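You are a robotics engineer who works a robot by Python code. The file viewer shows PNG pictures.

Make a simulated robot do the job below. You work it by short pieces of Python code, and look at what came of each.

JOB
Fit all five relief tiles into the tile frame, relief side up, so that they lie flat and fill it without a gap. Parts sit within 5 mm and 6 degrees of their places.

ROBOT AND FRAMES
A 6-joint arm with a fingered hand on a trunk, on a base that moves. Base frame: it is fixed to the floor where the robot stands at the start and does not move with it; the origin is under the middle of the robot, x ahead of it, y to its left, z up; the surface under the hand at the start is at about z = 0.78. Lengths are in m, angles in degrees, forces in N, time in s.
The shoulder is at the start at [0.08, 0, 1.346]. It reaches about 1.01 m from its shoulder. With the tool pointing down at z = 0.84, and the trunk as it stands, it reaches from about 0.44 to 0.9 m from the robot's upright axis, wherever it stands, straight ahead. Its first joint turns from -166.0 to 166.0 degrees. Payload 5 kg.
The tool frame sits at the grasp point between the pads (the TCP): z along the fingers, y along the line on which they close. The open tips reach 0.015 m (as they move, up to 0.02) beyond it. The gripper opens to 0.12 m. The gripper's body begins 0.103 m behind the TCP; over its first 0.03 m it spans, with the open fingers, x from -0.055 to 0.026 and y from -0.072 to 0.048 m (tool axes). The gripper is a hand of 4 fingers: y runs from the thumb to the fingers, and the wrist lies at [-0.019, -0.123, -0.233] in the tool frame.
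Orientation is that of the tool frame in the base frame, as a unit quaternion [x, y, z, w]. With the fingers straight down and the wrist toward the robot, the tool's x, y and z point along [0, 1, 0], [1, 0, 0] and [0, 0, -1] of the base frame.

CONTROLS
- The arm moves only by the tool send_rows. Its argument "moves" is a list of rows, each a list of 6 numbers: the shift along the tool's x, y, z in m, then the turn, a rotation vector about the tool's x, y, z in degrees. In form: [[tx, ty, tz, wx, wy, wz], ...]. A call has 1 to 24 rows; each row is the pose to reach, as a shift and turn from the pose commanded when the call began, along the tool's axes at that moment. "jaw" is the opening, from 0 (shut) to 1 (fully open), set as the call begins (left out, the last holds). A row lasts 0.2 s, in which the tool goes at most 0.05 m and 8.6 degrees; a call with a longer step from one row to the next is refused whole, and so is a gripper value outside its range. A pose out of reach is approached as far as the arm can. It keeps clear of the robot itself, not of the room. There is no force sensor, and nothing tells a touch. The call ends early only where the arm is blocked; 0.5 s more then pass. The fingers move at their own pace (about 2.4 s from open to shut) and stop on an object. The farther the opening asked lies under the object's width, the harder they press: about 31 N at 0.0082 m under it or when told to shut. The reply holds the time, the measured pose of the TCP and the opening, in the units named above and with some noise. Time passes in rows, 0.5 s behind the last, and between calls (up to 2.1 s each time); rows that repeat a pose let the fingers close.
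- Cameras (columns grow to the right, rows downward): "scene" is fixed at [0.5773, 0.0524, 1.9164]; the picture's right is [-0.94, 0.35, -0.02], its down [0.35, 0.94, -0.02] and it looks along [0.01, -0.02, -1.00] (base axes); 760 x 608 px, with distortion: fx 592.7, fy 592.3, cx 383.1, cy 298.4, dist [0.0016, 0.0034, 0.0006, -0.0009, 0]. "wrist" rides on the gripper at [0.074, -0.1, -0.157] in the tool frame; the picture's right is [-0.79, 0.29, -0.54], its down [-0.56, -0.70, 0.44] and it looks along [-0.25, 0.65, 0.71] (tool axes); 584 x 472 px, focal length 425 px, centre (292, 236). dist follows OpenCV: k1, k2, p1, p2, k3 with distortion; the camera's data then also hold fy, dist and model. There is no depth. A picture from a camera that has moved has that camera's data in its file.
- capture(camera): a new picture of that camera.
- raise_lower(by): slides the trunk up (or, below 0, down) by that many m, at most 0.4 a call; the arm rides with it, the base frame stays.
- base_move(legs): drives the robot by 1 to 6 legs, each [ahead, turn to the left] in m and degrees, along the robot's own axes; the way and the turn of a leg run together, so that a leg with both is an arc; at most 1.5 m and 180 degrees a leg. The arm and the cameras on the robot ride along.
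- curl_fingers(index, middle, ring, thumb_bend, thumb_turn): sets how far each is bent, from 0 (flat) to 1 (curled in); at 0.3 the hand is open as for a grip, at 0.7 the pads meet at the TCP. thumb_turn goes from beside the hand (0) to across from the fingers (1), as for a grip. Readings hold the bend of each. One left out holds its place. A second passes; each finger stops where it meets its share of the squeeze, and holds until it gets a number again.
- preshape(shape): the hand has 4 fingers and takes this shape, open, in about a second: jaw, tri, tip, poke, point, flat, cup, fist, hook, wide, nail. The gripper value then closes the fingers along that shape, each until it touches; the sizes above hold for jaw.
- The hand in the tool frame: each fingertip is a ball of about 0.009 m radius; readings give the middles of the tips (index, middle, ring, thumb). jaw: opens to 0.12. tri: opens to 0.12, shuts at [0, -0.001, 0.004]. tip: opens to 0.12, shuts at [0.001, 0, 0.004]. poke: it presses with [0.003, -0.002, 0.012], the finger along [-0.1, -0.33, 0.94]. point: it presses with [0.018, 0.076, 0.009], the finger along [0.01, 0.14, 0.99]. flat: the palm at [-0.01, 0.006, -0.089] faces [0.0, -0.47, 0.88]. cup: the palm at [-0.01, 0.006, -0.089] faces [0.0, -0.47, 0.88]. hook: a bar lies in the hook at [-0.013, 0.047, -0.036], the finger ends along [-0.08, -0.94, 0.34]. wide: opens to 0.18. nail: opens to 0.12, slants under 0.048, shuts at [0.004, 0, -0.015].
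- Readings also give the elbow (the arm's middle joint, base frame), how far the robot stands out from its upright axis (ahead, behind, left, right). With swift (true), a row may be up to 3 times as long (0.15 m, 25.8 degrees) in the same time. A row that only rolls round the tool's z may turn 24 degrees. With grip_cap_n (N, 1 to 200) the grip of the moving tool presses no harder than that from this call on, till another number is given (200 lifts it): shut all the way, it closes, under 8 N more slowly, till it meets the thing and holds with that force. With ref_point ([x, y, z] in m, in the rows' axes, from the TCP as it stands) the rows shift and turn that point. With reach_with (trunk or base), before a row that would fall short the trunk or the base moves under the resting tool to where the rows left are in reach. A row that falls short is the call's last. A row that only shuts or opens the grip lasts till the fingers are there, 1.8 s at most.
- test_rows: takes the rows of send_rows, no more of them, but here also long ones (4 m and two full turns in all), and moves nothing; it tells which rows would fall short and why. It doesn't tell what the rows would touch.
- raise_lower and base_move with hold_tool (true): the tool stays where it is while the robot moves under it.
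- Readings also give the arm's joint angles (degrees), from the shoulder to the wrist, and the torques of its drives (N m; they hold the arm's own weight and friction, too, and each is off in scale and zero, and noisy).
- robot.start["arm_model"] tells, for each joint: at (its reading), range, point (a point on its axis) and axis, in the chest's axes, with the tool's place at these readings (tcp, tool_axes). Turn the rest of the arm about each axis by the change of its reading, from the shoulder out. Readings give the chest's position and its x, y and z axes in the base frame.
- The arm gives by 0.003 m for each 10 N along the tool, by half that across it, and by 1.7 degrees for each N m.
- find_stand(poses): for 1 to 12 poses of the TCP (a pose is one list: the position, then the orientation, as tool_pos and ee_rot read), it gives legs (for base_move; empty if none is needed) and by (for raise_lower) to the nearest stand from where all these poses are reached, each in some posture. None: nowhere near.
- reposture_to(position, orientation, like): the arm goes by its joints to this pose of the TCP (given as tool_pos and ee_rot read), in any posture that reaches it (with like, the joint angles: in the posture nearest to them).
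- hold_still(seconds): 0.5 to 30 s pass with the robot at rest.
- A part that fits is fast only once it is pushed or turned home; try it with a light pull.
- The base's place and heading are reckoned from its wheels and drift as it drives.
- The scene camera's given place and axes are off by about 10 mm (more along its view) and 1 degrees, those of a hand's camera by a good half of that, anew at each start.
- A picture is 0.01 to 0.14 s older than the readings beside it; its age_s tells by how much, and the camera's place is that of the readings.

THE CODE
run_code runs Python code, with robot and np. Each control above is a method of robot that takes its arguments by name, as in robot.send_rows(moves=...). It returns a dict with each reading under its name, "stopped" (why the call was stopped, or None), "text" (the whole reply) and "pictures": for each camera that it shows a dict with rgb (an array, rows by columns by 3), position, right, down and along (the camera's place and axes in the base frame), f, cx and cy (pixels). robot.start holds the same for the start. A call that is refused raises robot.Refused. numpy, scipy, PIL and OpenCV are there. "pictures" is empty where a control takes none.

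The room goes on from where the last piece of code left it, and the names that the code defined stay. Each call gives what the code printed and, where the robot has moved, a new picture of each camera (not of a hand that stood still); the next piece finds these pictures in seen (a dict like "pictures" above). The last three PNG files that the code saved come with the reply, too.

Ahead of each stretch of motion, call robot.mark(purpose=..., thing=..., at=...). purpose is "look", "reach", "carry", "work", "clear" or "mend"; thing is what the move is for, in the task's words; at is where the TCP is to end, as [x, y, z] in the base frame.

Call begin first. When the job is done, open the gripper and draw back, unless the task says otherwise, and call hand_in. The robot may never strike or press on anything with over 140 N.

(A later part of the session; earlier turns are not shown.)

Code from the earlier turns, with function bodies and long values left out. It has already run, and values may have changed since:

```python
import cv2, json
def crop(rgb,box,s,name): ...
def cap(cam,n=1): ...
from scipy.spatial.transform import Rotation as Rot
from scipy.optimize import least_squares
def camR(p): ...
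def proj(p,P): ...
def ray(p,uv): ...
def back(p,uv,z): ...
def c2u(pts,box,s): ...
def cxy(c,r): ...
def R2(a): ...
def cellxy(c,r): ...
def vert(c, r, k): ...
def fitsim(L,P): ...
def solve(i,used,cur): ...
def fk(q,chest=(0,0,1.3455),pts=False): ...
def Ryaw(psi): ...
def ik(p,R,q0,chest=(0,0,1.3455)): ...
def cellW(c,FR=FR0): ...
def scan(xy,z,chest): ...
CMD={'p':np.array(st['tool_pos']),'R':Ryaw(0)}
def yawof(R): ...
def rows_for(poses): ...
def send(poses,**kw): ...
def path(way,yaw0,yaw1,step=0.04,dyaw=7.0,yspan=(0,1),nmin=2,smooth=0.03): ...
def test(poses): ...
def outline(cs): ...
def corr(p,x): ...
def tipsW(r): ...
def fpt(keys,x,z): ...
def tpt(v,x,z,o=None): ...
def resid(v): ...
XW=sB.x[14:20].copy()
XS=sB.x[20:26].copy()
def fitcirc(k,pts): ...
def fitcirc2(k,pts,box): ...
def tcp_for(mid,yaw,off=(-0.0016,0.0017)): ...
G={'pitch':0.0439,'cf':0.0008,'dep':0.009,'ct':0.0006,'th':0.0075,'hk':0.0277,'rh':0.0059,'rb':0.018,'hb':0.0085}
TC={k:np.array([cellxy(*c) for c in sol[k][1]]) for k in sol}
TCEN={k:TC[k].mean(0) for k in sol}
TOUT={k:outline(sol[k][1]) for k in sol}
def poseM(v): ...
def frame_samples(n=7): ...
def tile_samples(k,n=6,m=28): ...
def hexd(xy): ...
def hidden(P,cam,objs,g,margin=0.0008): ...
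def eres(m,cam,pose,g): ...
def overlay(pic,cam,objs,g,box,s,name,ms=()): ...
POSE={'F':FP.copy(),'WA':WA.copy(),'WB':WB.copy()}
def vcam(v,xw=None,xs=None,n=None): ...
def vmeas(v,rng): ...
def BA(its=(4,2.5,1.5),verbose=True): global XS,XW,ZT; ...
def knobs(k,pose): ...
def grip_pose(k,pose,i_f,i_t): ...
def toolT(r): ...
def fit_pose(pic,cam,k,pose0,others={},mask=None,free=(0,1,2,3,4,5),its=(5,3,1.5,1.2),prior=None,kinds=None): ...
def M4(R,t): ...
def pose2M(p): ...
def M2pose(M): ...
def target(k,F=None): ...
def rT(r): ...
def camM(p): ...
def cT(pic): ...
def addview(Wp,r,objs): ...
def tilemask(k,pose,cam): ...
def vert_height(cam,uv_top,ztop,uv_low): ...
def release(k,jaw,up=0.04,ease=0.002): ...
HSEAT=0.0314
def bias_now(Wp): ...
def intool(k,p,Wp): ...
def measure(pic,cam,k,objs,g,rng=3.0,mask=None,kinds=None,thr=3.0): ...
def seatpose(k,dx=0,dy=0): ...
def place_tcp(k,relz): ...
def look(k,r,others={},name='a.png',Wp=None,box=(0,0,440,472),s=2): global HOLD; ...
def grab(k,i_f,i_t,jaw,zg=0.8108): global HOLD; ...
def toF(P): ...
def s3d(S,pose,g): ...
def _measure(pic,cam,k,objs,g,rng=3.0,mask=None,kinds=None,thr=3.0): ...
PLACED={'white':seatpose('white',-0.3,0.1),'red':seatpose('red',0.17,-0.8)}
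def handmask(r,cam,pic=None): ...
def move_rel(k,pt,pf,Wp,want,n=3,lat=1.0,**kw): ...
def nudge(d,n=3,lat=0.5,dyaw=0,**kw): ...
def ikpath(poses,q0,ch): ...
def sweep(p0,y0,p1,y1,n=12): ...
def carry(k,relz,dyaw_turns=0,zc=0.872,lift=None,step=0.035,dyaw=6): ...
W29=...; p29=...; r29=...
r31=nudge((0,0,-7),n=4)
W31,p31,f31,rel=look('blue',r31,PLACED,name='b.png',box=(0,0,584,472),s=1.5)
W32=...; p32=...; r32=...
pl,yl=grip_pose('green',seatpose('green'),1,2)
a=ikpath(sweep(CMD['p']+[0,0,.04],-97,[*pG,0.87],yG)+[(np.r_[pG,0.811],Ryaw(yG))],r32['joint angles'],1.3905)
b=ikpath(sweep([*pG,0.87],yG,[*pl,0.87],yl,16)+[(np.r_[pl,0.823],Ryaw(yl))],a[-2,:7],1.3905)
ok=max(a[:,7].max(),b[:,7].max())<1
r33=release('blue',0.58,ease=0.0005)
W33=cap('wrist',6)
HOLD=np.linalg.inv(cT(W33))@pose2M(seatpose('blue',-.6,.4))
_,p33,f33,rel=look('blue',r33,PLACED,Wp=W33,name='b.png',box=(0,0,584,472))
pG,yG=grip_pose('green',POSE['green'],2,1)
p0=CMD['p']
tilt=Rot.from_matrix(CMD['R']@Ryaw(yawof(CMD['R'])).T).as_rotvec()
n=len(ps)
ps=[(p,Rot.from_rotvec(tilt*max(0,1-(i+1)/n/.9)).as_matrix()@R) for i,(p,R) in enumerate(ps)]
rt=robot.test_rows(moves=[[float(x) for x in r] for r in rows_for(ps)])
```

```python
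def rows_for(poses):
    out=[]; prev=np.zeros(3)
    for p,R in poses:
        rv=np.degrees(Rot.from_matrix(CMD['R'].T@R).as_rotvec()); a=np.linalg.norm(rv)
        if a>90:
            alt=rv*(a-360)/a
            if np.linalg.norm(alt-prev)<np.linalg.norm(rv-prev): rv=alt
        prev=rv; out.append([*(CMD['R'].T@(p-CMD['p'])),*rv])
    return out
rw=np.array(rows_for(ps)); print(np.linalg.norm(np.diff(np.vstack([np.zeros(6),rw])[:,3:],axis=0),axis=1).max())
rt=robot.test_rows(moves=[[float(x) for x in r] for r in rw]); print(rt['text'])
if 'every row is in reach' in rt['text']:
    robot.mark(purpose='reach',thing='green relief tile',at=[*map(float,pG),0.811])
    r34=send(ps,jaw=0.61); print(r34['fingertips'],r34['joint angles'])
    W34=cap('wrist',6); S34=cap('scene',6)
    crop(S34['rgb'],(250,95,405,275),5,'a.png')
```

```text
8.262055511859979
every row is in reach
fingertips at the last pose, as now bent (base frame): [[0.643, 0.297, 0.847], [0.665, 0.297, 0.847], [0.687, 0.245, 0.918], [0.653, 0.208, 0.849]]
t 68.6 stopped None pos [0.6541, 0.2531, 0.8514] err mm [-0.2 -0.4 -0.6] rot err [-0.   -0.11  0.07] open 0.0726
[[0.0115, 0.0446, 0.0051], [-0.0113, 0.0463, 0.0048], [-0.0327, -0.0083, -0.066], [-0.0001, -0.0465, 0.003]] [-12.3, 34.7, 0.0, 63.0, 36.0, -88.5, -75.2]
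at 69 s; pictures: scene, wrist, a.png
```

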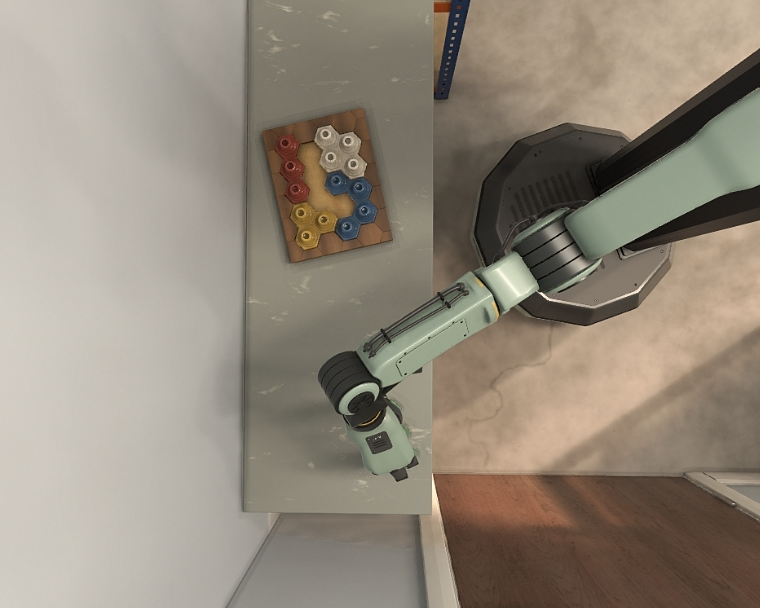

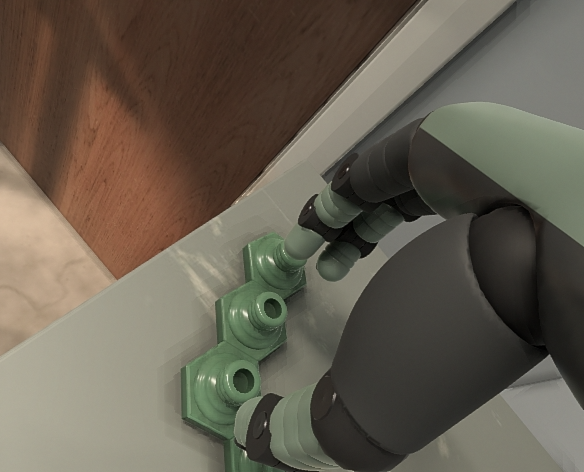

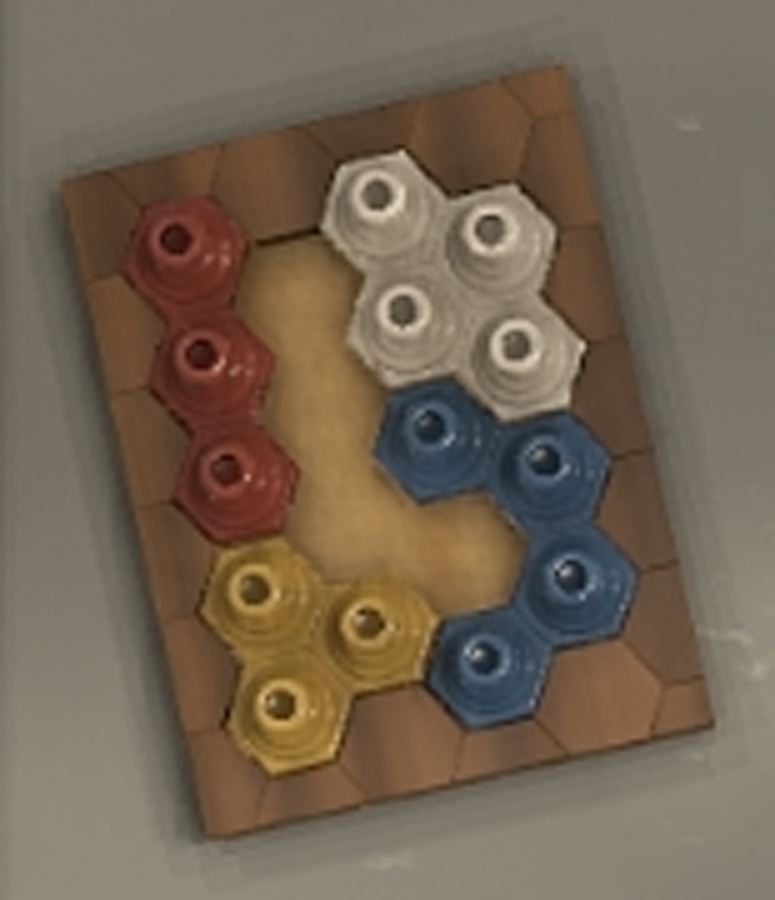

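```python
def survey(Wp,r,ks,held=None):
    c=corr(Wp,XW); mk=handmask(r,c)
    if held is not None: mk=mk|cv2.dilate(tilemask(held[0],held[1],c),np.ones((7,7),np.uint8)).astype(bool)
    F0=POSE['F']; pf=F0.copy(); off={k:M2pose(np.linalg.inv(target(k))@pose2M(PLACED[k]))[[0,1,3]] for k in ks}; x=np.r_[pf,np.concatenate([off[k] for k in ks]),HSEAT-G['hk']]
    def allp(x): return {'frame':x[:6],**{k:M2pose(target(k,x[:6])@pose2M(np.r_[x[6+3*i:8+3*i],x[-1],x[8+3*i],0,0])) for i,k in enumerate(ks)}}
    x0=x.copy()
    for rng in(5,3,1.5,1.2):
        o=allp(x); ms={j:measure(Wp,c,j,o,G,rng,mk,kinds=(0,1,6,7) if j=='frame' else(2,3)) for j in o}
        def f(x):
            o=allp(x); e=np.concatenate([eres(m,c,o[j],G) for j,m in ms.items()])/(0.3*max(1,rng/2))
            return np.r_[np.sign(e)*np.sqrt(np.log1p(e*e))*.6,(x-x0)/np.r_[.002,.002,.002,.1,.1,.1,[.001,.001,.7]*len(ks),.0005]]
        x=least_squares(f,x,x_scale=np.r_[.001,.001,.001,1,1,1,[.001,.001,1]*len(ks),.001]).x
    res={k:x[6+3*i:9+3*i]*[1e3,1e3,1] for i,k in enumerate(ks)}
    print({k:v.round(2).tolist() for k,v in res.items()},'z',round(x[-1]*1e3,2),{j:len(m[0]) for j,m in ms.items()}); return res,x
ks=['white','red','yellow','blue']
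res,x=survey(W33,r33,ks); survey(W32,r32,ks[:3],('blue',p32)); survey(W29,r29,ks[:3],('blue',p29))
s=corr(S34,XS)
for k in ks:
    p,m,e=fit_pose(S34,s,k,PLACED[k],free=(0,1,3),its=(2,1.5),kinds=(2,)); print(k,(M2pose(np.linalg.inv(target(k))@pose2M(p))*[1e3,1e3,1e3,1,1,1]).round(2)[[0,1,3]])
c=corr(W34,XW); p,m,e=fit_pose(W34,c,'green',POSE['green'],mask=handmask(r34,c),free=(0,1,2,3),its=(6,4,2,1.2)); print(p.round(4),(p-POSE['green']).round(4),len(m[0]),e, bias_now(W34)*1e3)
if e<0.25 and np.abs(p-POSE['green'])[:3].max()<0.004:
    POSE['green'][[0,1,3]]=p[[0,1,3]]
    r35,W35,p35=grab('green',2,1,0.35,zg=0.8105)
```

```text
{'white': [0.03, 1.0, -0.07], 'red': [0.41, -0.09, -0.13], 'yellow': [0.17, 1.25, 0.32], 'blue': [-0.48, 1.47, 0.37]} z 2.48 {'frame': 181, 'white': 128, 'red': 121, 'yellow': 101, 'blue': 178}
{'white': [-0.18, 1.21, 0.12], 'red': [0.25, 0.43, 0.01], 'yellow': [-0.36, 1.8, 0.53]} z 2.48 {'frame': 108, 'white': 83, 'red': 113, 'yellow': 99}
{'white': [-0.05, 0.03, -0.02], 'red': [0.21, -0.99, -0.11], 'yellow': [-0.13, 0.29, 0.38]} z 2.26 {'frame': 121, 'white': 90, 'red': 122, 'yellow': 92}
white [-0.19  0.35  0.01]
red [ 0.02 -0.19 -0.08]
yellow [-0.39  1.15  0.29]
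blue [-0.94  0.74  0.42]
[   0.6651    0.2617    0.7832 -180.6127    0.        0.    ] [ 0.0009  0.0017  0.0004 -0.0843  0.      0.    ] 165 0.11408097493496257 [0.02378889 2.15793348 0.4431943 ]
t 69.9 stopped None pos [0.6557, 0.2537, 0.8111] err mm [ 0.5 -1.5  0.6] rot err [ 0.23 -0.12  0.04] open 0.0725
[[-37.6 -43.6  -0.3]
 [  0.5 -21.8  -0.2]
 [  0.7  22.   -0.1]
 [  0.9  65.9   0.1]] 127 0.14884994876329594
t 71.4 stopped None pos [0.6549, 0.2528, 0.8112] err mm [-0.3 -2.4  0.7] rot err [ 0.34 -0.23  0.15] open 0.0544
[[0.0112, 0.0365, 0.0047], [-0.0108, 0.0383, 0.0054], [-0.0337, -0.0074, -0.0731], [0.0002, -0.038, 0.0038]]
[   0.6635    0.26      0.7829 -180.7715   -0.1641    0.1983] [[-37.4 -43.9  -0.6]
 [  0.5 -21.8  -0.6]
 [  0.2  22.   -0.1]
 [ -0.   65.9   0.4]] 132 0.13672677174793899
at 71 s; pictures: scene, wrist, a.png
```

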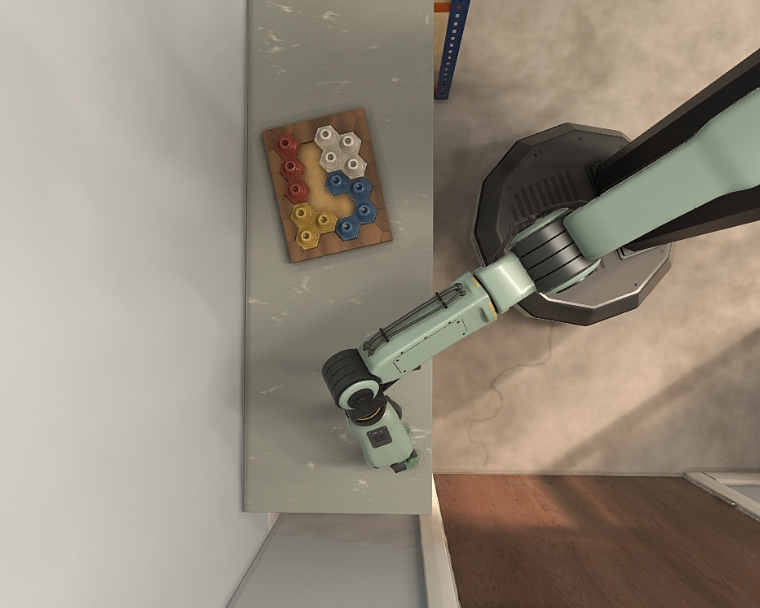

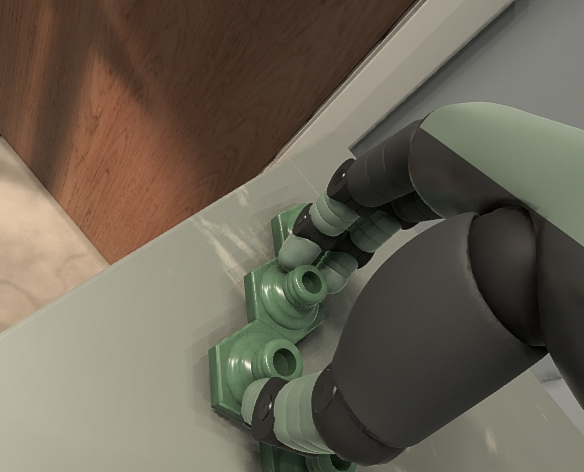

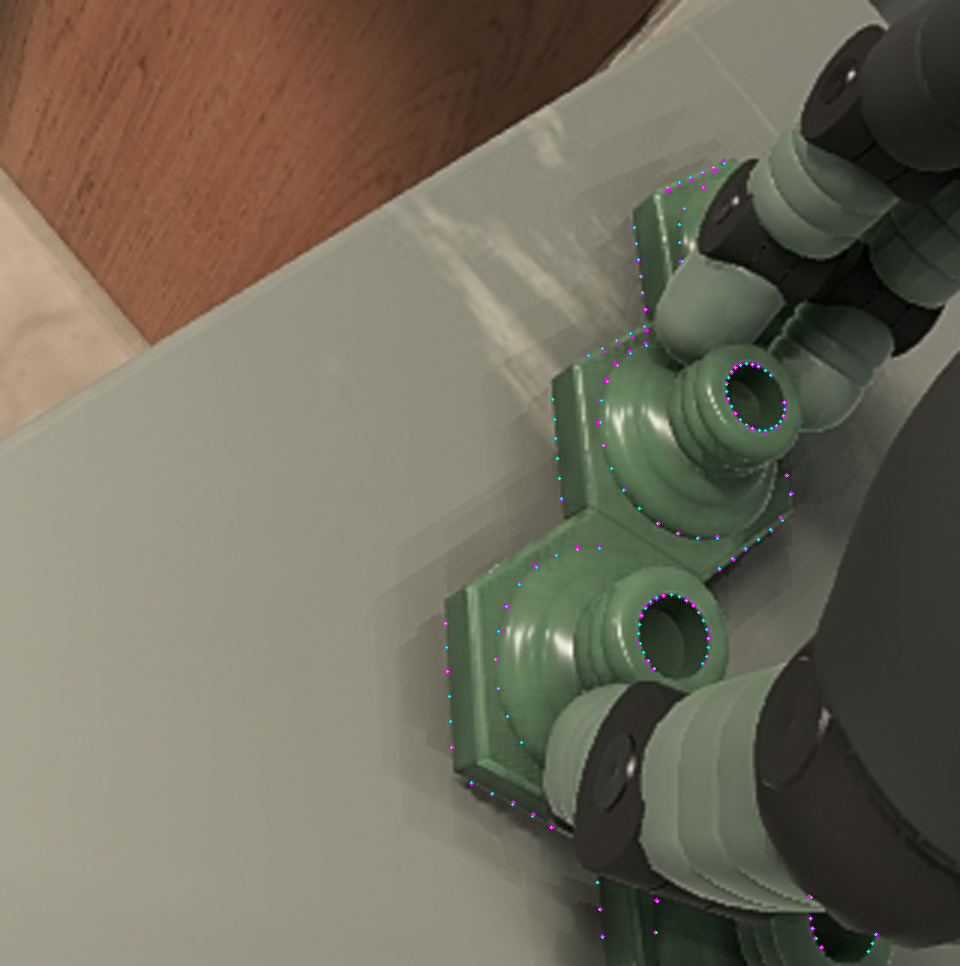

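```python
OFFS={'white':(-0.1,0.2,0),'red':(0.2,-0.7,-0.1),'yellow':(-0.15,0.55,0.35),'blue':(-0.7,0.6,0.4)}
def placed(k,o): return M2pose(target(k)@pose2M(np.r_[o[0]/1e3,o[1]/1e3,HSEAT-G['hk'],o[2],0,0]))
PLACED={k:placed(k,o) for k,o in OFFS.items()}
def gaps(u,k='green'):
    out=[]; J=np.array([[0,-1],[1,0]])
    disp=lambda kk,o,v:np.array(o[:2])+np.radians(o[2])*J@((v-TCEN[kk])*G['pitch']*1e3)
    for a,b,n in TOUT[k][0]:
        cn=(a+b)/2+n/2; own=[j for j in OFFS if np.linalg.norm(TC[j]-cn,axis=1).min()<.1]
        for v in(a,b):
            out.append(1.6+(disp(own[0],OFFS[own[0]],v)-disp(k,u,v))@n if own else 1.4-disp(k,u,v)@n)
    return np.array(out)
from scipy.optimize import minimize
s=minimize(lambda u:np.log(np.exp(-8*gaps(u)).sum()),[0,0,0],method='Nelder-Mead',options=dict(initial_simplex=np.vstack([np.zeros(3),np.eye(3)*.3]))); UG=s.x; print('best',UG.round(2),gaps(UG).min().round(2))
tg,yw=place_tcp('green',19)
robot.mark(purpose='carry',thing='green relief tile',at=[float(a) for a in tg-[0,0,.017]])
r36=send(path([CMD['p']+[0,0,0.04]],yawof(CMD['R']),yawof(CMD['R']),step=0.016))
W36=cap('wrist',4); c=corr(W36,XW); p36,m,e=fit_pose(W36,c,'green',M2pose(cT(W36)@HOLD),mask=handmask(r36,c)); print(p36.round(4),intool('green',p36,W36),len(m[0]),e)
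HOLD=np.linalg.inv(cT(W36))@pose2M(p36)
if e<0.25 and np.abs(p36[4:]).max()<4 and p36[2]>0.815:
    T=target('green')@np.linalg.inv(HOLD); tg=T[:3,3]+[0,0.001,0.038]; yw=yawof(T[:3,:3]); p0=CMD['p']
    tilt=Rot.from_matrix(T[:3,:3]@Ryaw(yw).T).as_rotvec()
    ps=path([[*(p0[:2]*.75+tg[:2]*.25),0.872],[*(p0[:2]*.12+tg[:2]*.88),0.872],tg],yawof(CMD['R']),yw,step=0.035,dyaw=8.45,smooth=0.02); n=len(ps)
    ps=[(p,Rot.from_rotvec(tilt*min(1,(i+1)/n/.9)).as_matrix()@R) for i,(p,R) in enumerate(ps)]
    rt=robot.test_rows(moves=[[float(x) for x in r] for r in rows_for(ps)]); print(n,tg,yw,rt['text'])
    if 'every row is in reach' in rt['text']:
        r37=send(ps); print(r37['fingertips'])
        W37,p37,f37,rel=look('green',r37,PLACED,box=(0,0,584,472)); print(intool('green',p37,W37))
```

```text
best [-0.19  0.46 -0.05] 1.25
t 72.7 stopped None pos [0.6535, 0.2539, 0.8503] err mm [-1.7 -1.3 -0.2] rot err [0.   0.   0.04] open 0.0535
[  0.6598   0.2597   0.8197 178.9014  -1.1665   4.6642] [[-37.5 -43.6   2.1]
 [  0.2 -21.3  -0.4]
 [ -0.2  22.6   0.6]
 [ -0.6  66.4   1.6]] 134 0.12513929823467382
at 73 s; pictures: scene, wrist
```

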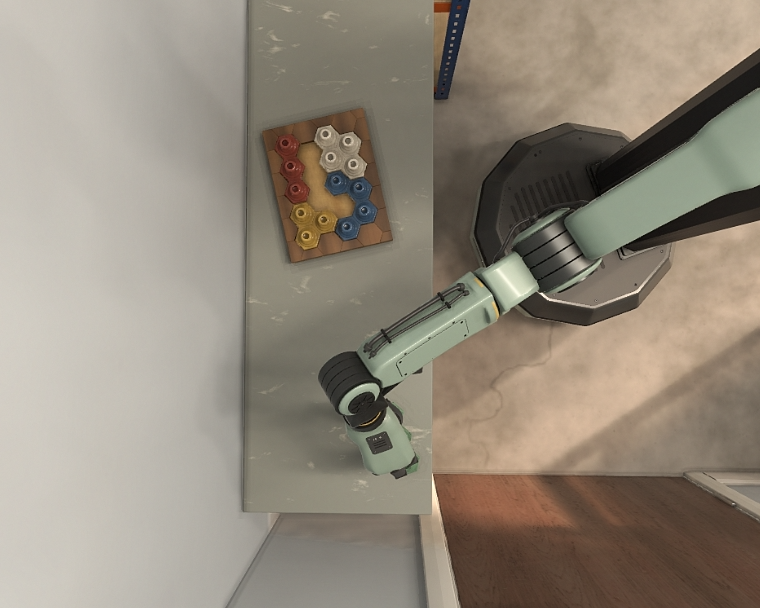

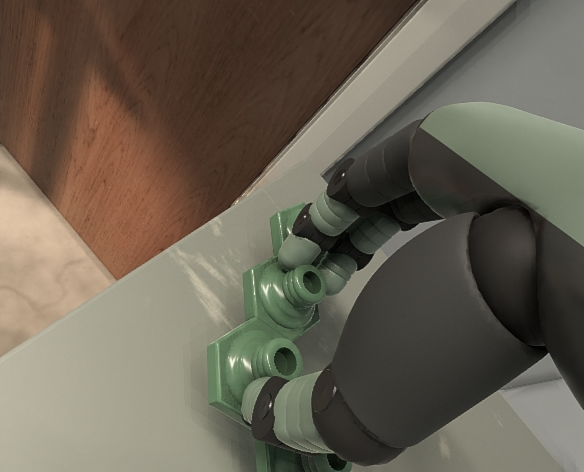

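```python
T=target('green')@np.linalg.inv(HOLD); tg=T[:3,3]+[0,0.001,0.040]; yw=yawof(T[:3,:3]); p0=CMD['p']
tilt=Rot.from_matrix(T[:3,:3]@Ryaw(yw).T).as_rotvec(); tl=Ryaw(yw).T@tilt
ps=path([[*(p0[:2]*.75+tg[:2]*.25),0.875],[*(p0[:2]*.12+tg[:2]*.88),0.875],tg],yawof(CMD['R']),yw,step=0.035,dyaw=8.45,smooth=0.02); n=len(ps)
ps=[(p,R@Rot.from_rotvec(tl*min(1,(i+1)/n/.9)).as_matrix()) for i,(p,R) in enumerate(ps)]
rt=robot.test_rows(moves=[[float(x) for x in r] for r in rows_for(ps)]); print(n,tg,yw,np.degrees(tl),rt['text'])
if 'every row is in reach' in rt['text']:
    r37=send(ps); print(r37['fingertips'],r37['joint angles'])
    W37,p37,f37,rel=look('green',r37,PLACED,box=(0,0,584,472)); print(intool('green',p37,W37))
```

```text
24 [ 0.63550274 -0.21017914  0.86162009] -96.9071590899577 [-1.30986901 -4.68016639  0.05352998] every row is in reach
fingertips at the last pose, as now bent (base frame): [[0.642, -0.248, 0.857], [0.62, -0.245, 0.859], [0.61, -0.2, 0.941], [0.639, -0.174, 0.858]]
t 78.0 stopped None pos [0.6344, -0.2116, 0.8626] err mm [-1.1 -1.4  1. ] rot err [-0.13 -0.04 -0.15] open 0.0514
[[0.0119, 0.0362, 0.0054], [-0.0114, 0.0362, 0.0045], [-0.0327, -0.0047, -0.0785], [-0.0018, -0.0374, 0.0031]] [8.4, 30.0, 0.0, 72.6, -39.6, -102.7, 78.1]
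tile [ 0.6257 -0.2159  0.8335 -7.3404 -0.2768 -0.1294] 133 0.14 
frame [ 0.6626 -0.3013  0.7927 -7.5758  0.0195  0.0312] {'frame': (39, 0.27), 'white': (22, 0.09), 'red': (131, 0.24), 'yellow': (62, 0.23)} 
tile rel. to its place (mm,deg) [-0.35 -2.33 40.7   0.24 -0.27 -0.2 ] seat 2.12
[[-37.8 -43.6   2.7]
 [ -0.1 -21.5  -0. ]
 [ -0.3  22.4   0.8]
 [ -0.5  66.2   1.7]]
at 78 s; pictures: scene, wrist, a.png
```

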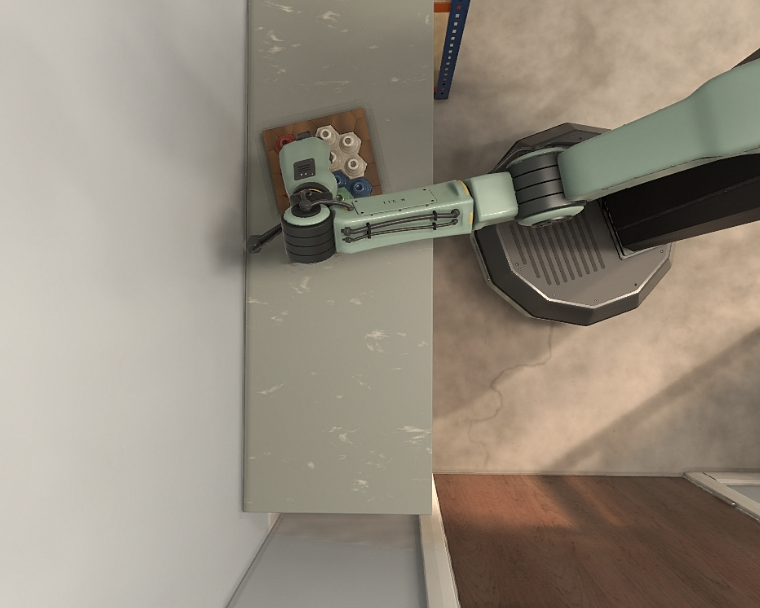

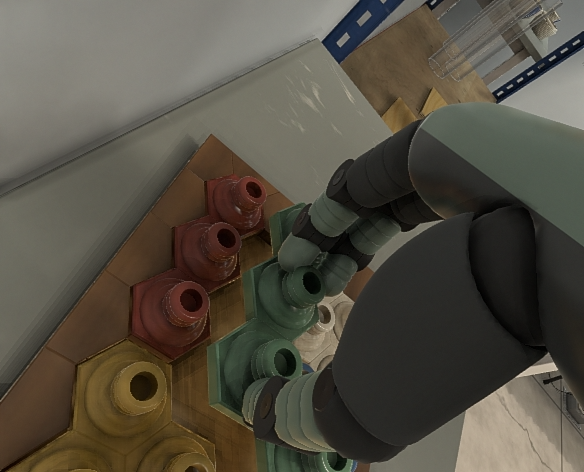

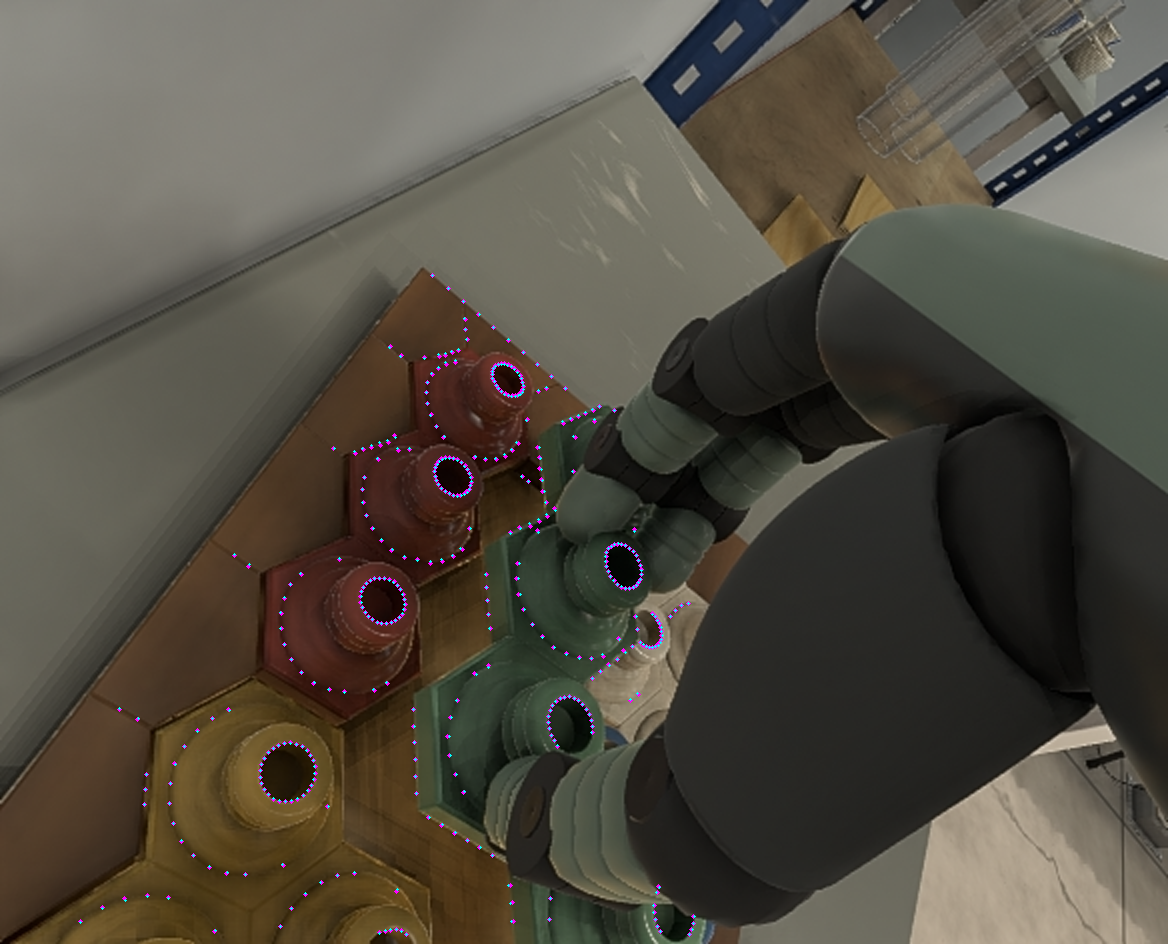

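```python
r38=move_rel('green',p37,f37,W37,(-0.2,-0.3,15.5,0),n=6,lat=0.7)
W38,p38,f38,rel=look('green',r38,PLACED,box=(0,0,584,472)); print(intool('green',p38,W38)); print('min gap',gaps([rel[0]*1e3,rel[1]*1e3,rel[3]]).min())
```

```text
move [  0.51   1.8  -25.21] [ 0.3   0.16 -0.24]
t 79.4 stopped None pos [0.6365, -0.209, 0.8373] err mm [ 0.5 -0.6  0.9] rot err [ 0.15 -0.24  0.29] open 0.0514
tile [ 0.6257 -0.2116  0.8063 -7.0361  0.1382 -0.3453] 125 0.14 
frame [ 0.6622 -0.3007  0.7911 -7.5462  0.0499 -0.003 ] {'frame': (45, 0.31), 'white': (21, 0.08), 'red': (118, 0.16), 'yellow': (74, 0.2), 'blue': (5, 0.08)} 
tile rel. to its place (mm,deg) [-0.42  1.33 15.08  0.51  0.13 -0.33] seat 2.12
[[-38.  -43.5   2.9]
 [ -0.1 -21.5  -0. ]
 [ -0.2  22.3   0.7]
 [ -0.3  66.2   1.5]]
min gap 0.4793292677902701
at 79 s; pictures: scene, wrist, a.png
```

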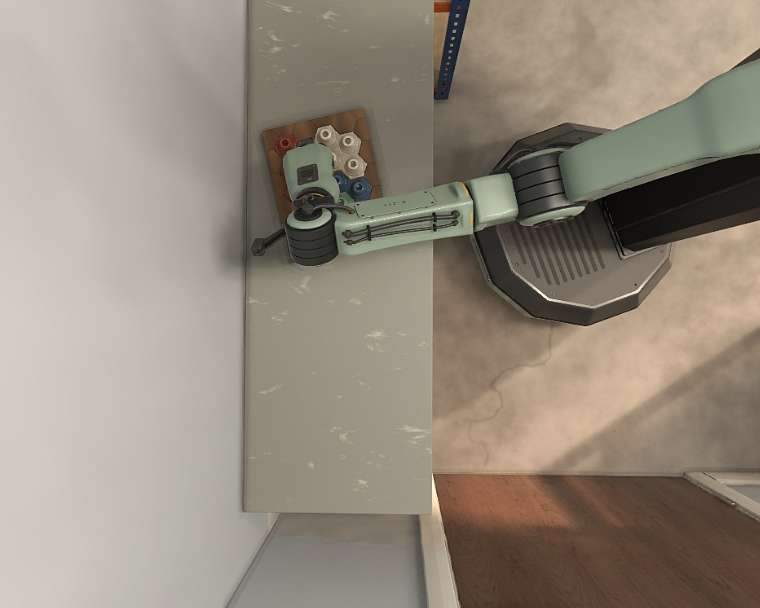

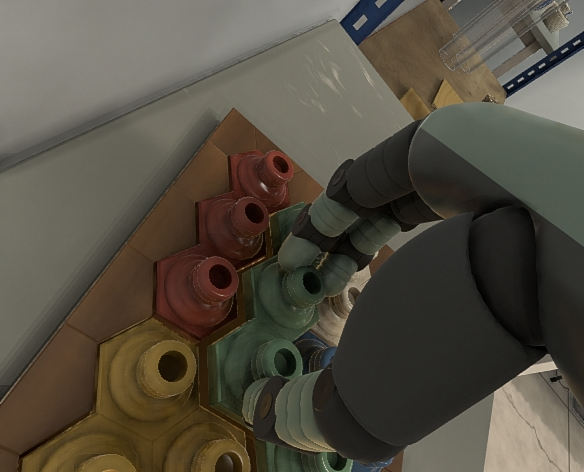

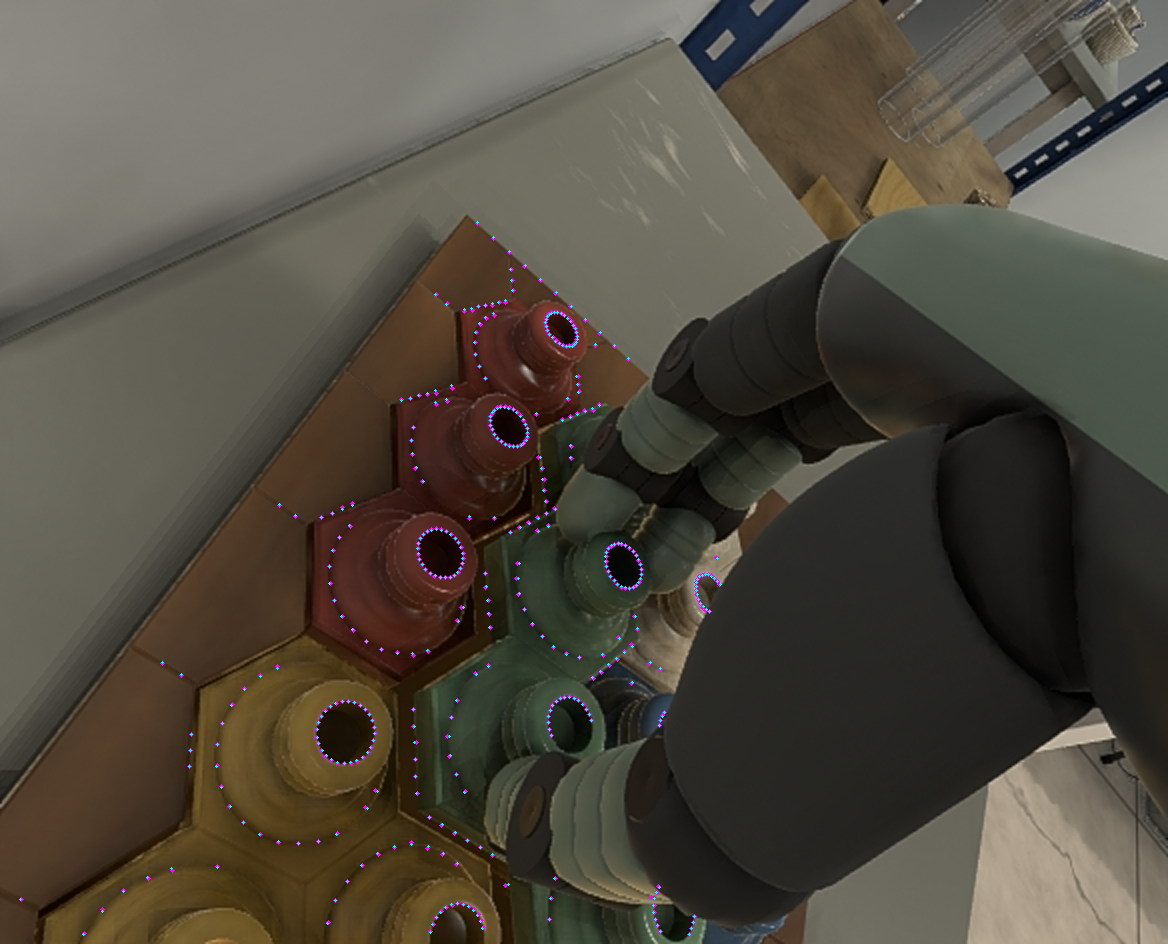

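```python
r39=nudge((0.1,-0.35,-7.5),n=5,lat=0.4,dyaw=-0.3)
W39,p39,f39,rel=look('green',r39,PLACED,name='b.png',box=(0,0,584,472),s=1.5); print(intool('green',p39,W39),r39['joint torques'],r38['joint torques'])
if rel[2]<0.009 and np.abs(rel[4:]).max()<1.5:
    r40=nudge((0,0,1.7-rel[2]*1e3),n=3,lat=1.0)
    W40,p40,f40,rel=look('green',r40,PLACED,box=(0,0,584,472)); print(intool('green',p40,W40),r40['fingertips'],r40['joint torques'])
```

```text
t 80.5 stopped None pos [0.6371, -0.209, 0.83] err mm [ 1.  -0.3  1.1] rot err [ 0.13 -0.24  0.02] open 0.0514
tile [ 0.6263 -0.2136  0.8017 -7.802   0.1381 -0.0338] 115 0.14 
frame [ 0.663  -0.3018  0.7933 -7.6396  0.0038 -0.0024] {'frame': (45, 0.31), 'white': (14, 0.08), 'red': (121, 0.13), 'yellow': (75, 0.15), 'blue': (2, 0.56)} 
tile rel. to its place (mm,deg) [-0.65  0.34  8.41 -0.16  0.14 -0.01] seat 2.12
[[-37.9 -43.6   2.8]
 [ -0.2 -21.4   0.1]
 [ -0.3  22.4   0.9]
 [ -0.5  66.2   1.7]] [1.32, 22.96, -0.61, 6.53, -1.83, 0.56, -0.05] [1.28, 22.2, 0.07, 7.72, -1.78, 0.6, -0.09]
t 81.2 stopped None pos [0.6368, -0.2109, 0.8241] err mm [ 0.7 -2.2  1.9] rot err [ 0.12 -0.24 -0.1 ] open 0.0518
tile [ 0.6245 -0.2136  0.7946 -8.0563 -0.0094  0.4979] 92 0.12 
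frame [ 0.6612 -0.3013  0.7925 -7.6075  0.0026  0.037 ] {'frame': (43, 0.3), 'white': (6, 0.54), 'red': (112, 0.12), 'yellow': (68, 0.17), 'blue': (12, 0.4)} 
tile rel. to its place (mm,deg) [-0.53 -0.17  2.09 -0.45 -0.07  0.46] seat 2.12
[[-37.6 -43.5   3. ]
 [  0.1 -21.2   0.5]
 [ -0.3  22.6   1.2]
 [ -0.7  66.5   1.9]] [[0.0119, 0.0362, 0.0054], [-0.0114, 0.0362, 0.0045], [-0.0327, -0.0047, -0.0785], [0.0007, -0.0367, 0.004]] [0.35, 22.41, -0.66, 6.63, -1.68, 0.79, -0.08]
at 81 s; pictures: scene, wrist, b.png, a.png
```

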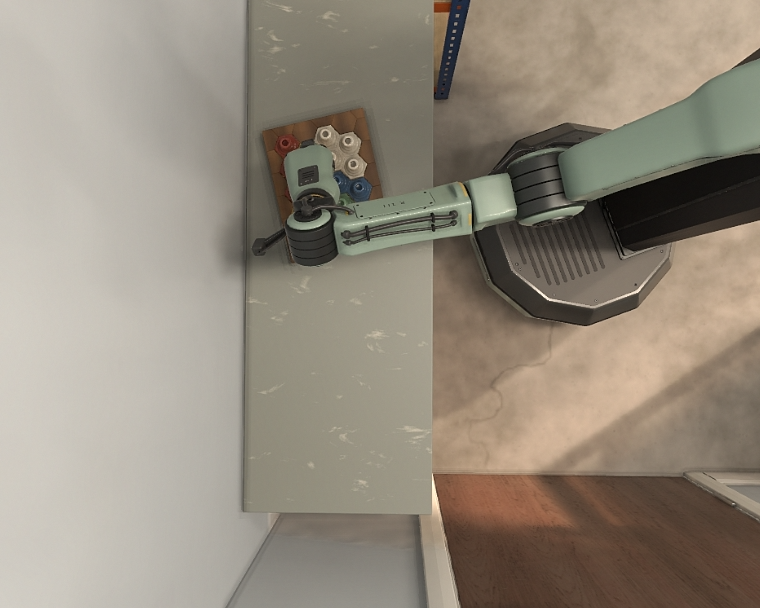

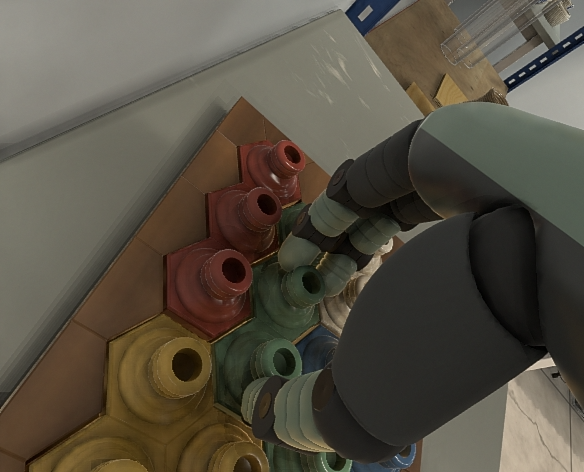

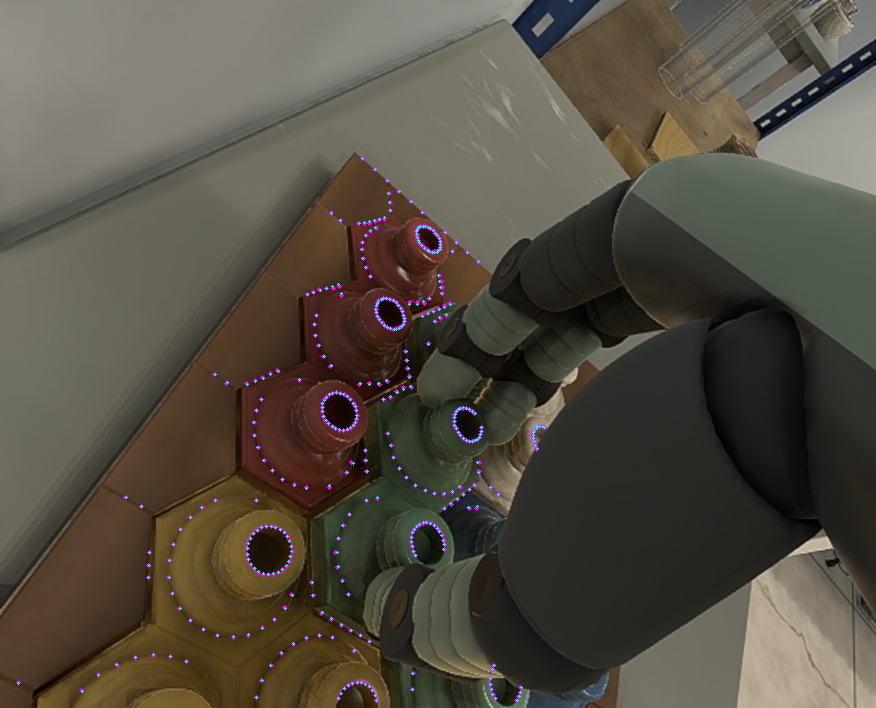

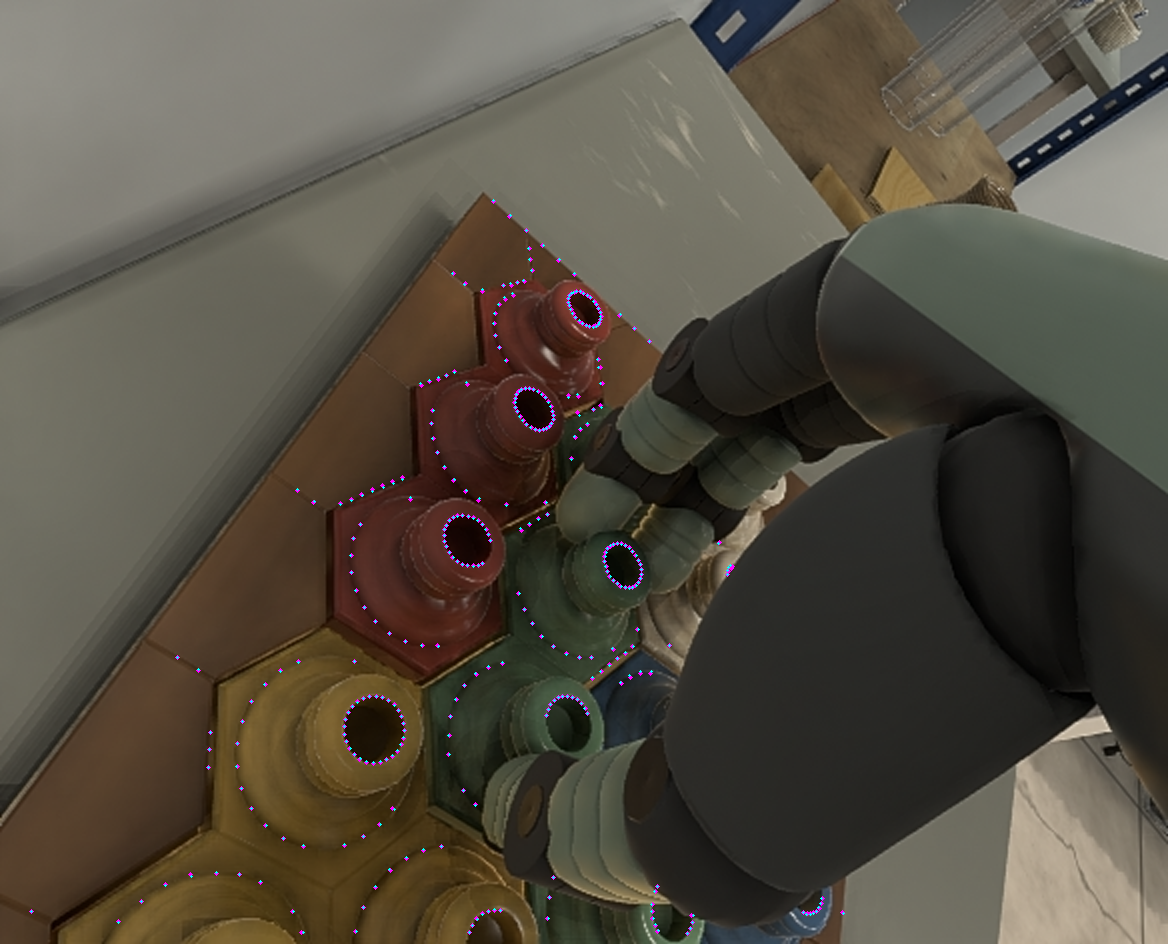

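```python
r41=release('green',0.55,ease=0.001)
W41=cap('wrist',6)
HOLD=np.linalg.inv(cT(W41))@pose2M(placed('green',(-.5,-.1,-.4)))
_,p41,f41,rel=look('green',r41,PLACED,Wp=W41,name='b.png',box=(0,0,584,472))
PLACED['green']=placed('green',(rel[0]*1e3,rel[1]*1e3,rel[3]))
p0=CMD['p']; tl=Rot.from_matrix(Ryaw(yawof(CMD['R'])).T@CMD['R']).as_rotvec(); end=np.array([0.60,0.05,0.96])
ps=path([p0+[-0.005,0.04,0.035],end],yawof(CMD['R']),-45,step=0.045); n=len(ps)
ps=[(p,R@Rot.from_rotvec(tl*max(0,1-(i+1)/n)).as_matrix()) for i,(p,R) in enumerate(ps)]
rt=robot.test_rows(moves=[[float(x) for x in r] for r in rows_for(ps)]); print(rt['text'])
if 'every row is in reach' in rt['text']:
    robot.mark(purpose='clear',thing='tile frame',at=[float(a) for a in end])
    r42=send(ps,jaw=1.0)
    S42=cap('scene',8); s=corr(S42,XS)
    crop(S42['rgb'],(250,95,405,275),6,'a.png')
    pf,m,e=fit_pose(S42,s,'frame',POSE['F'],others=PLACED,free=(0,1,3),its=(2,1.5),kinds=(6,)); print('frame shift',((pf-POSE['F'])*[1e3,1e3,1e3,1,1,1]).round(2))
    for k in PLACED:
        p,m,e=fit_pose(S42,s,k,PLACED[k],free=(0,1,3),its=(2,1.5),kinds=(2,)); print(k,(M2pose(np.linalg.inv(target(k))@pose2M(p))*[1e3,1e3,1e3,1,1,1]).round(2)[[0,1,3]],len(m[0]),round(e,2))
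```

```text
t 82.9 stopped None pos [0.6355, -0.2089, 0.8642] err mm [-0.6 -0.2  1. ] rot err [ 0.01 -0.35  0.02] open 0.0675
tile [ 0.626  -0.2145  0.7943 -8.0016  0.0325  0.8663] 146 0.13 
frame [ 0.6631 -0.3023  0.7922 -7.5944  0.0224  0.0181] {'frame': (45, 0.29), 'white': (55, 0.14), 'red': (126, 0.15), 'yellow': (69, 0.15), 'blue': (24, 0.12)} 
tile rel. to its place (mm,deg) [-0.86 -0.14  1.98 -0.41 -0.1   0.84] seat 2.12
every row is in reach
fingertips at the last pose, as now bent (base frame): [[0.638, 0.027, 0.955], [0.622, 0.011, 0.955], [0.571, 0.032, 1.026], [0.569, 0.08, 0.956]]
t 85.4 stopped None pos [0.6008, 0.0495, 0.9604] err mm [ 0.8 -0.5  0.4] rot err [ 0.04 -0.11 -0.23] open 0.1138
frame shift [-0.76  0.01  0.    0.12  0.    0.  ]
white [-0.21  0.35  0.01] 112 0.21
red [ 0.03 -0.2  -0.08] 84 0.1
yellow [-0.41  1.12  0.28] 82 0.15
blue [-0.96  0.72  0.42] 101 0.08
green [-0.45  0.33 -0.25] 111 0.18
at 87 s; pictures: scene, wrist, b.png, a.png
```

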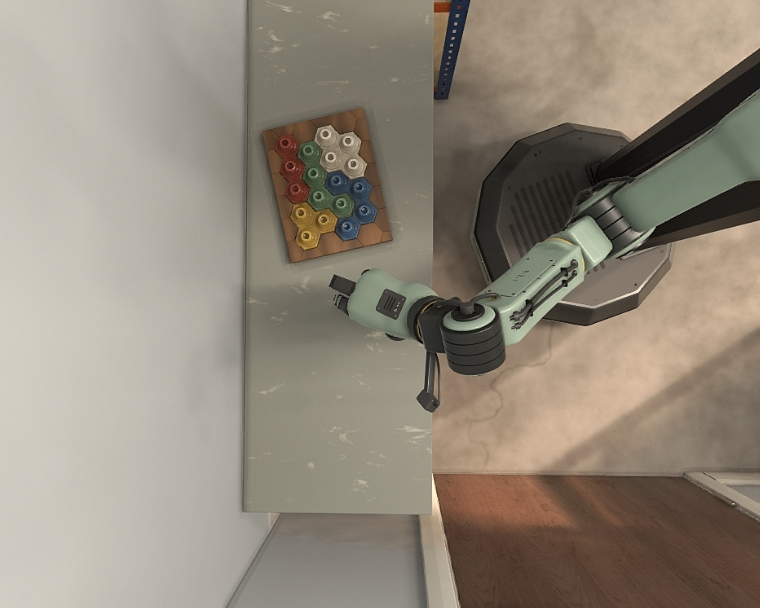

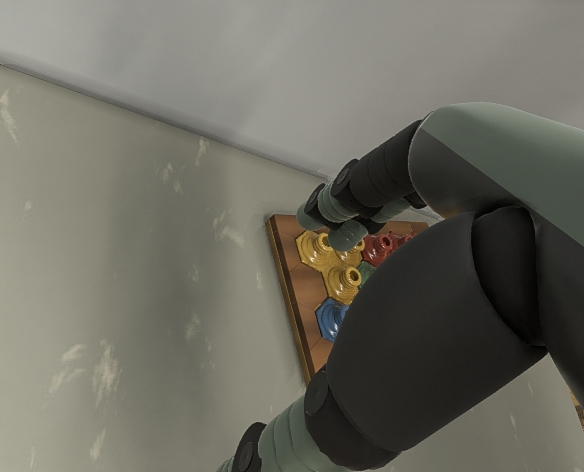

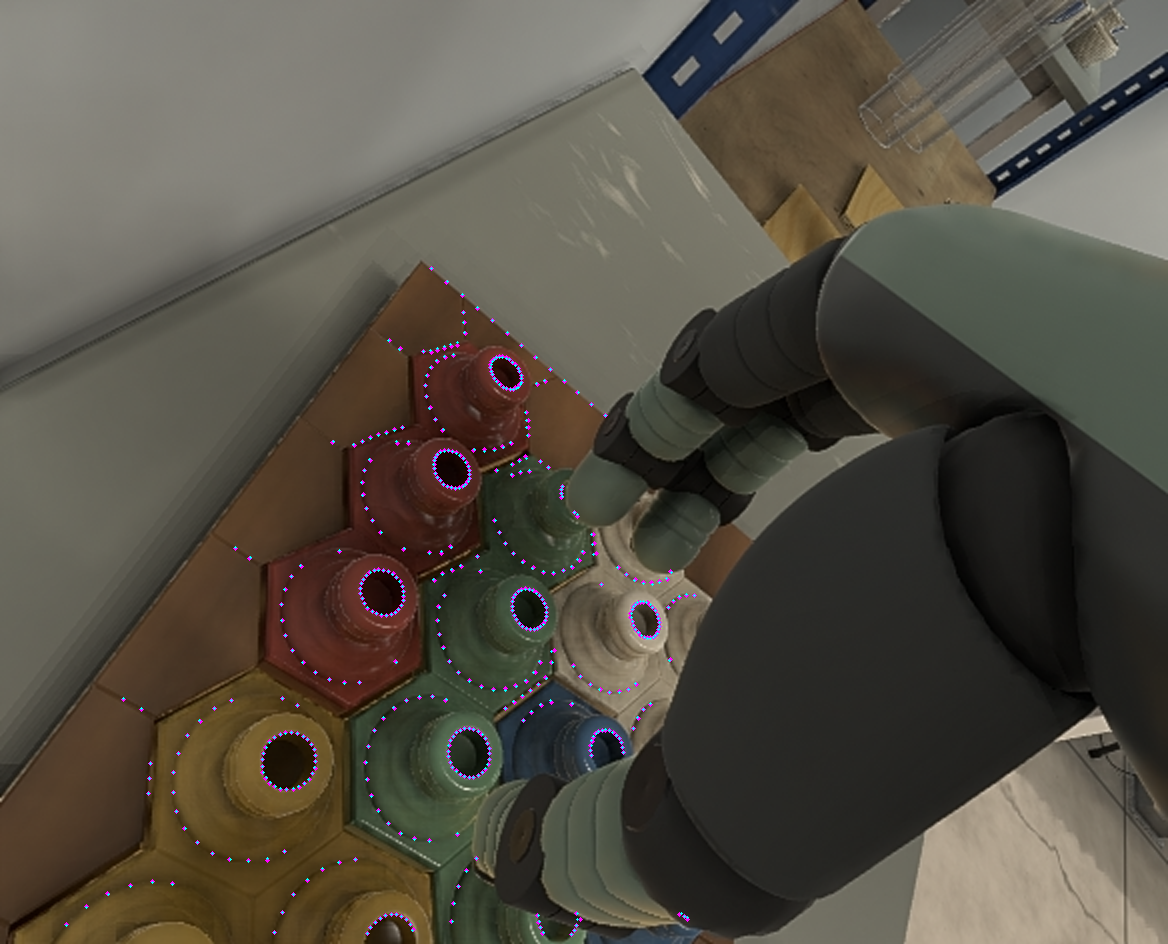

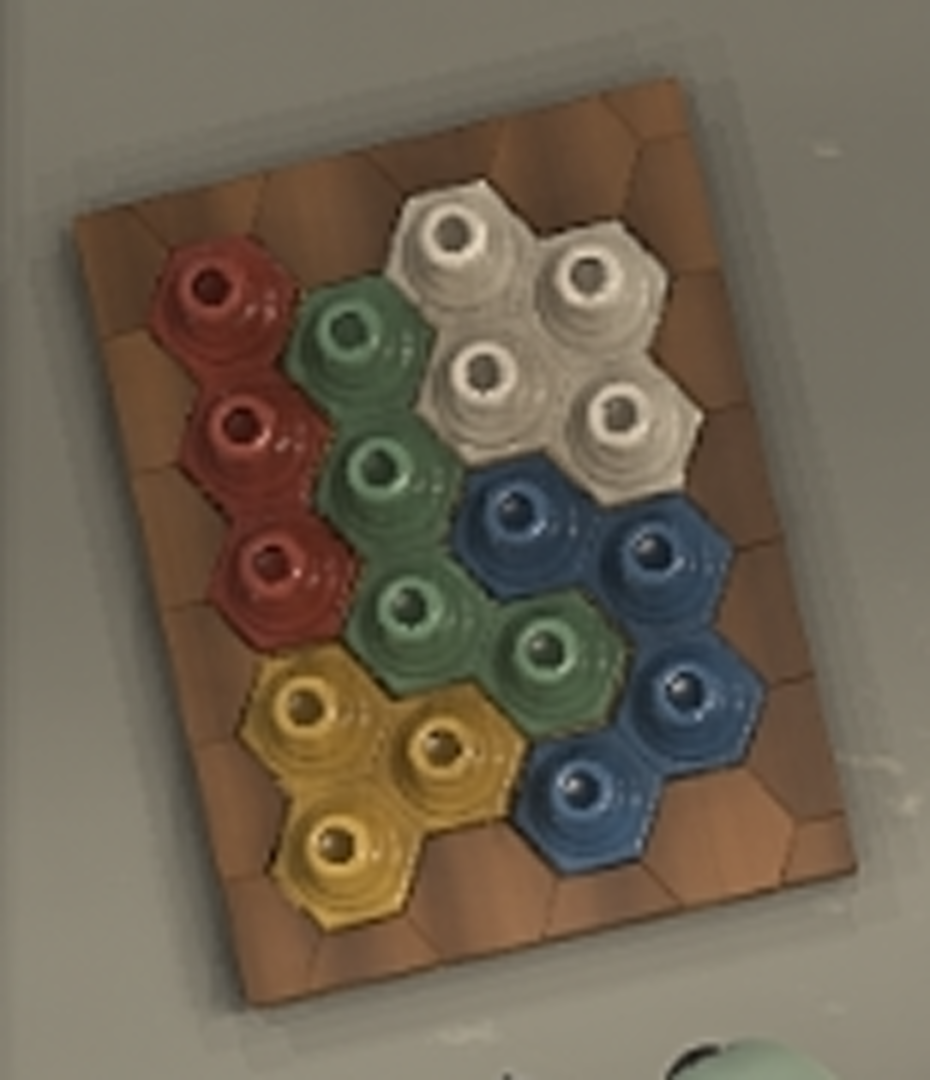

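Request:
hand_in()

```text
Handed in.
```

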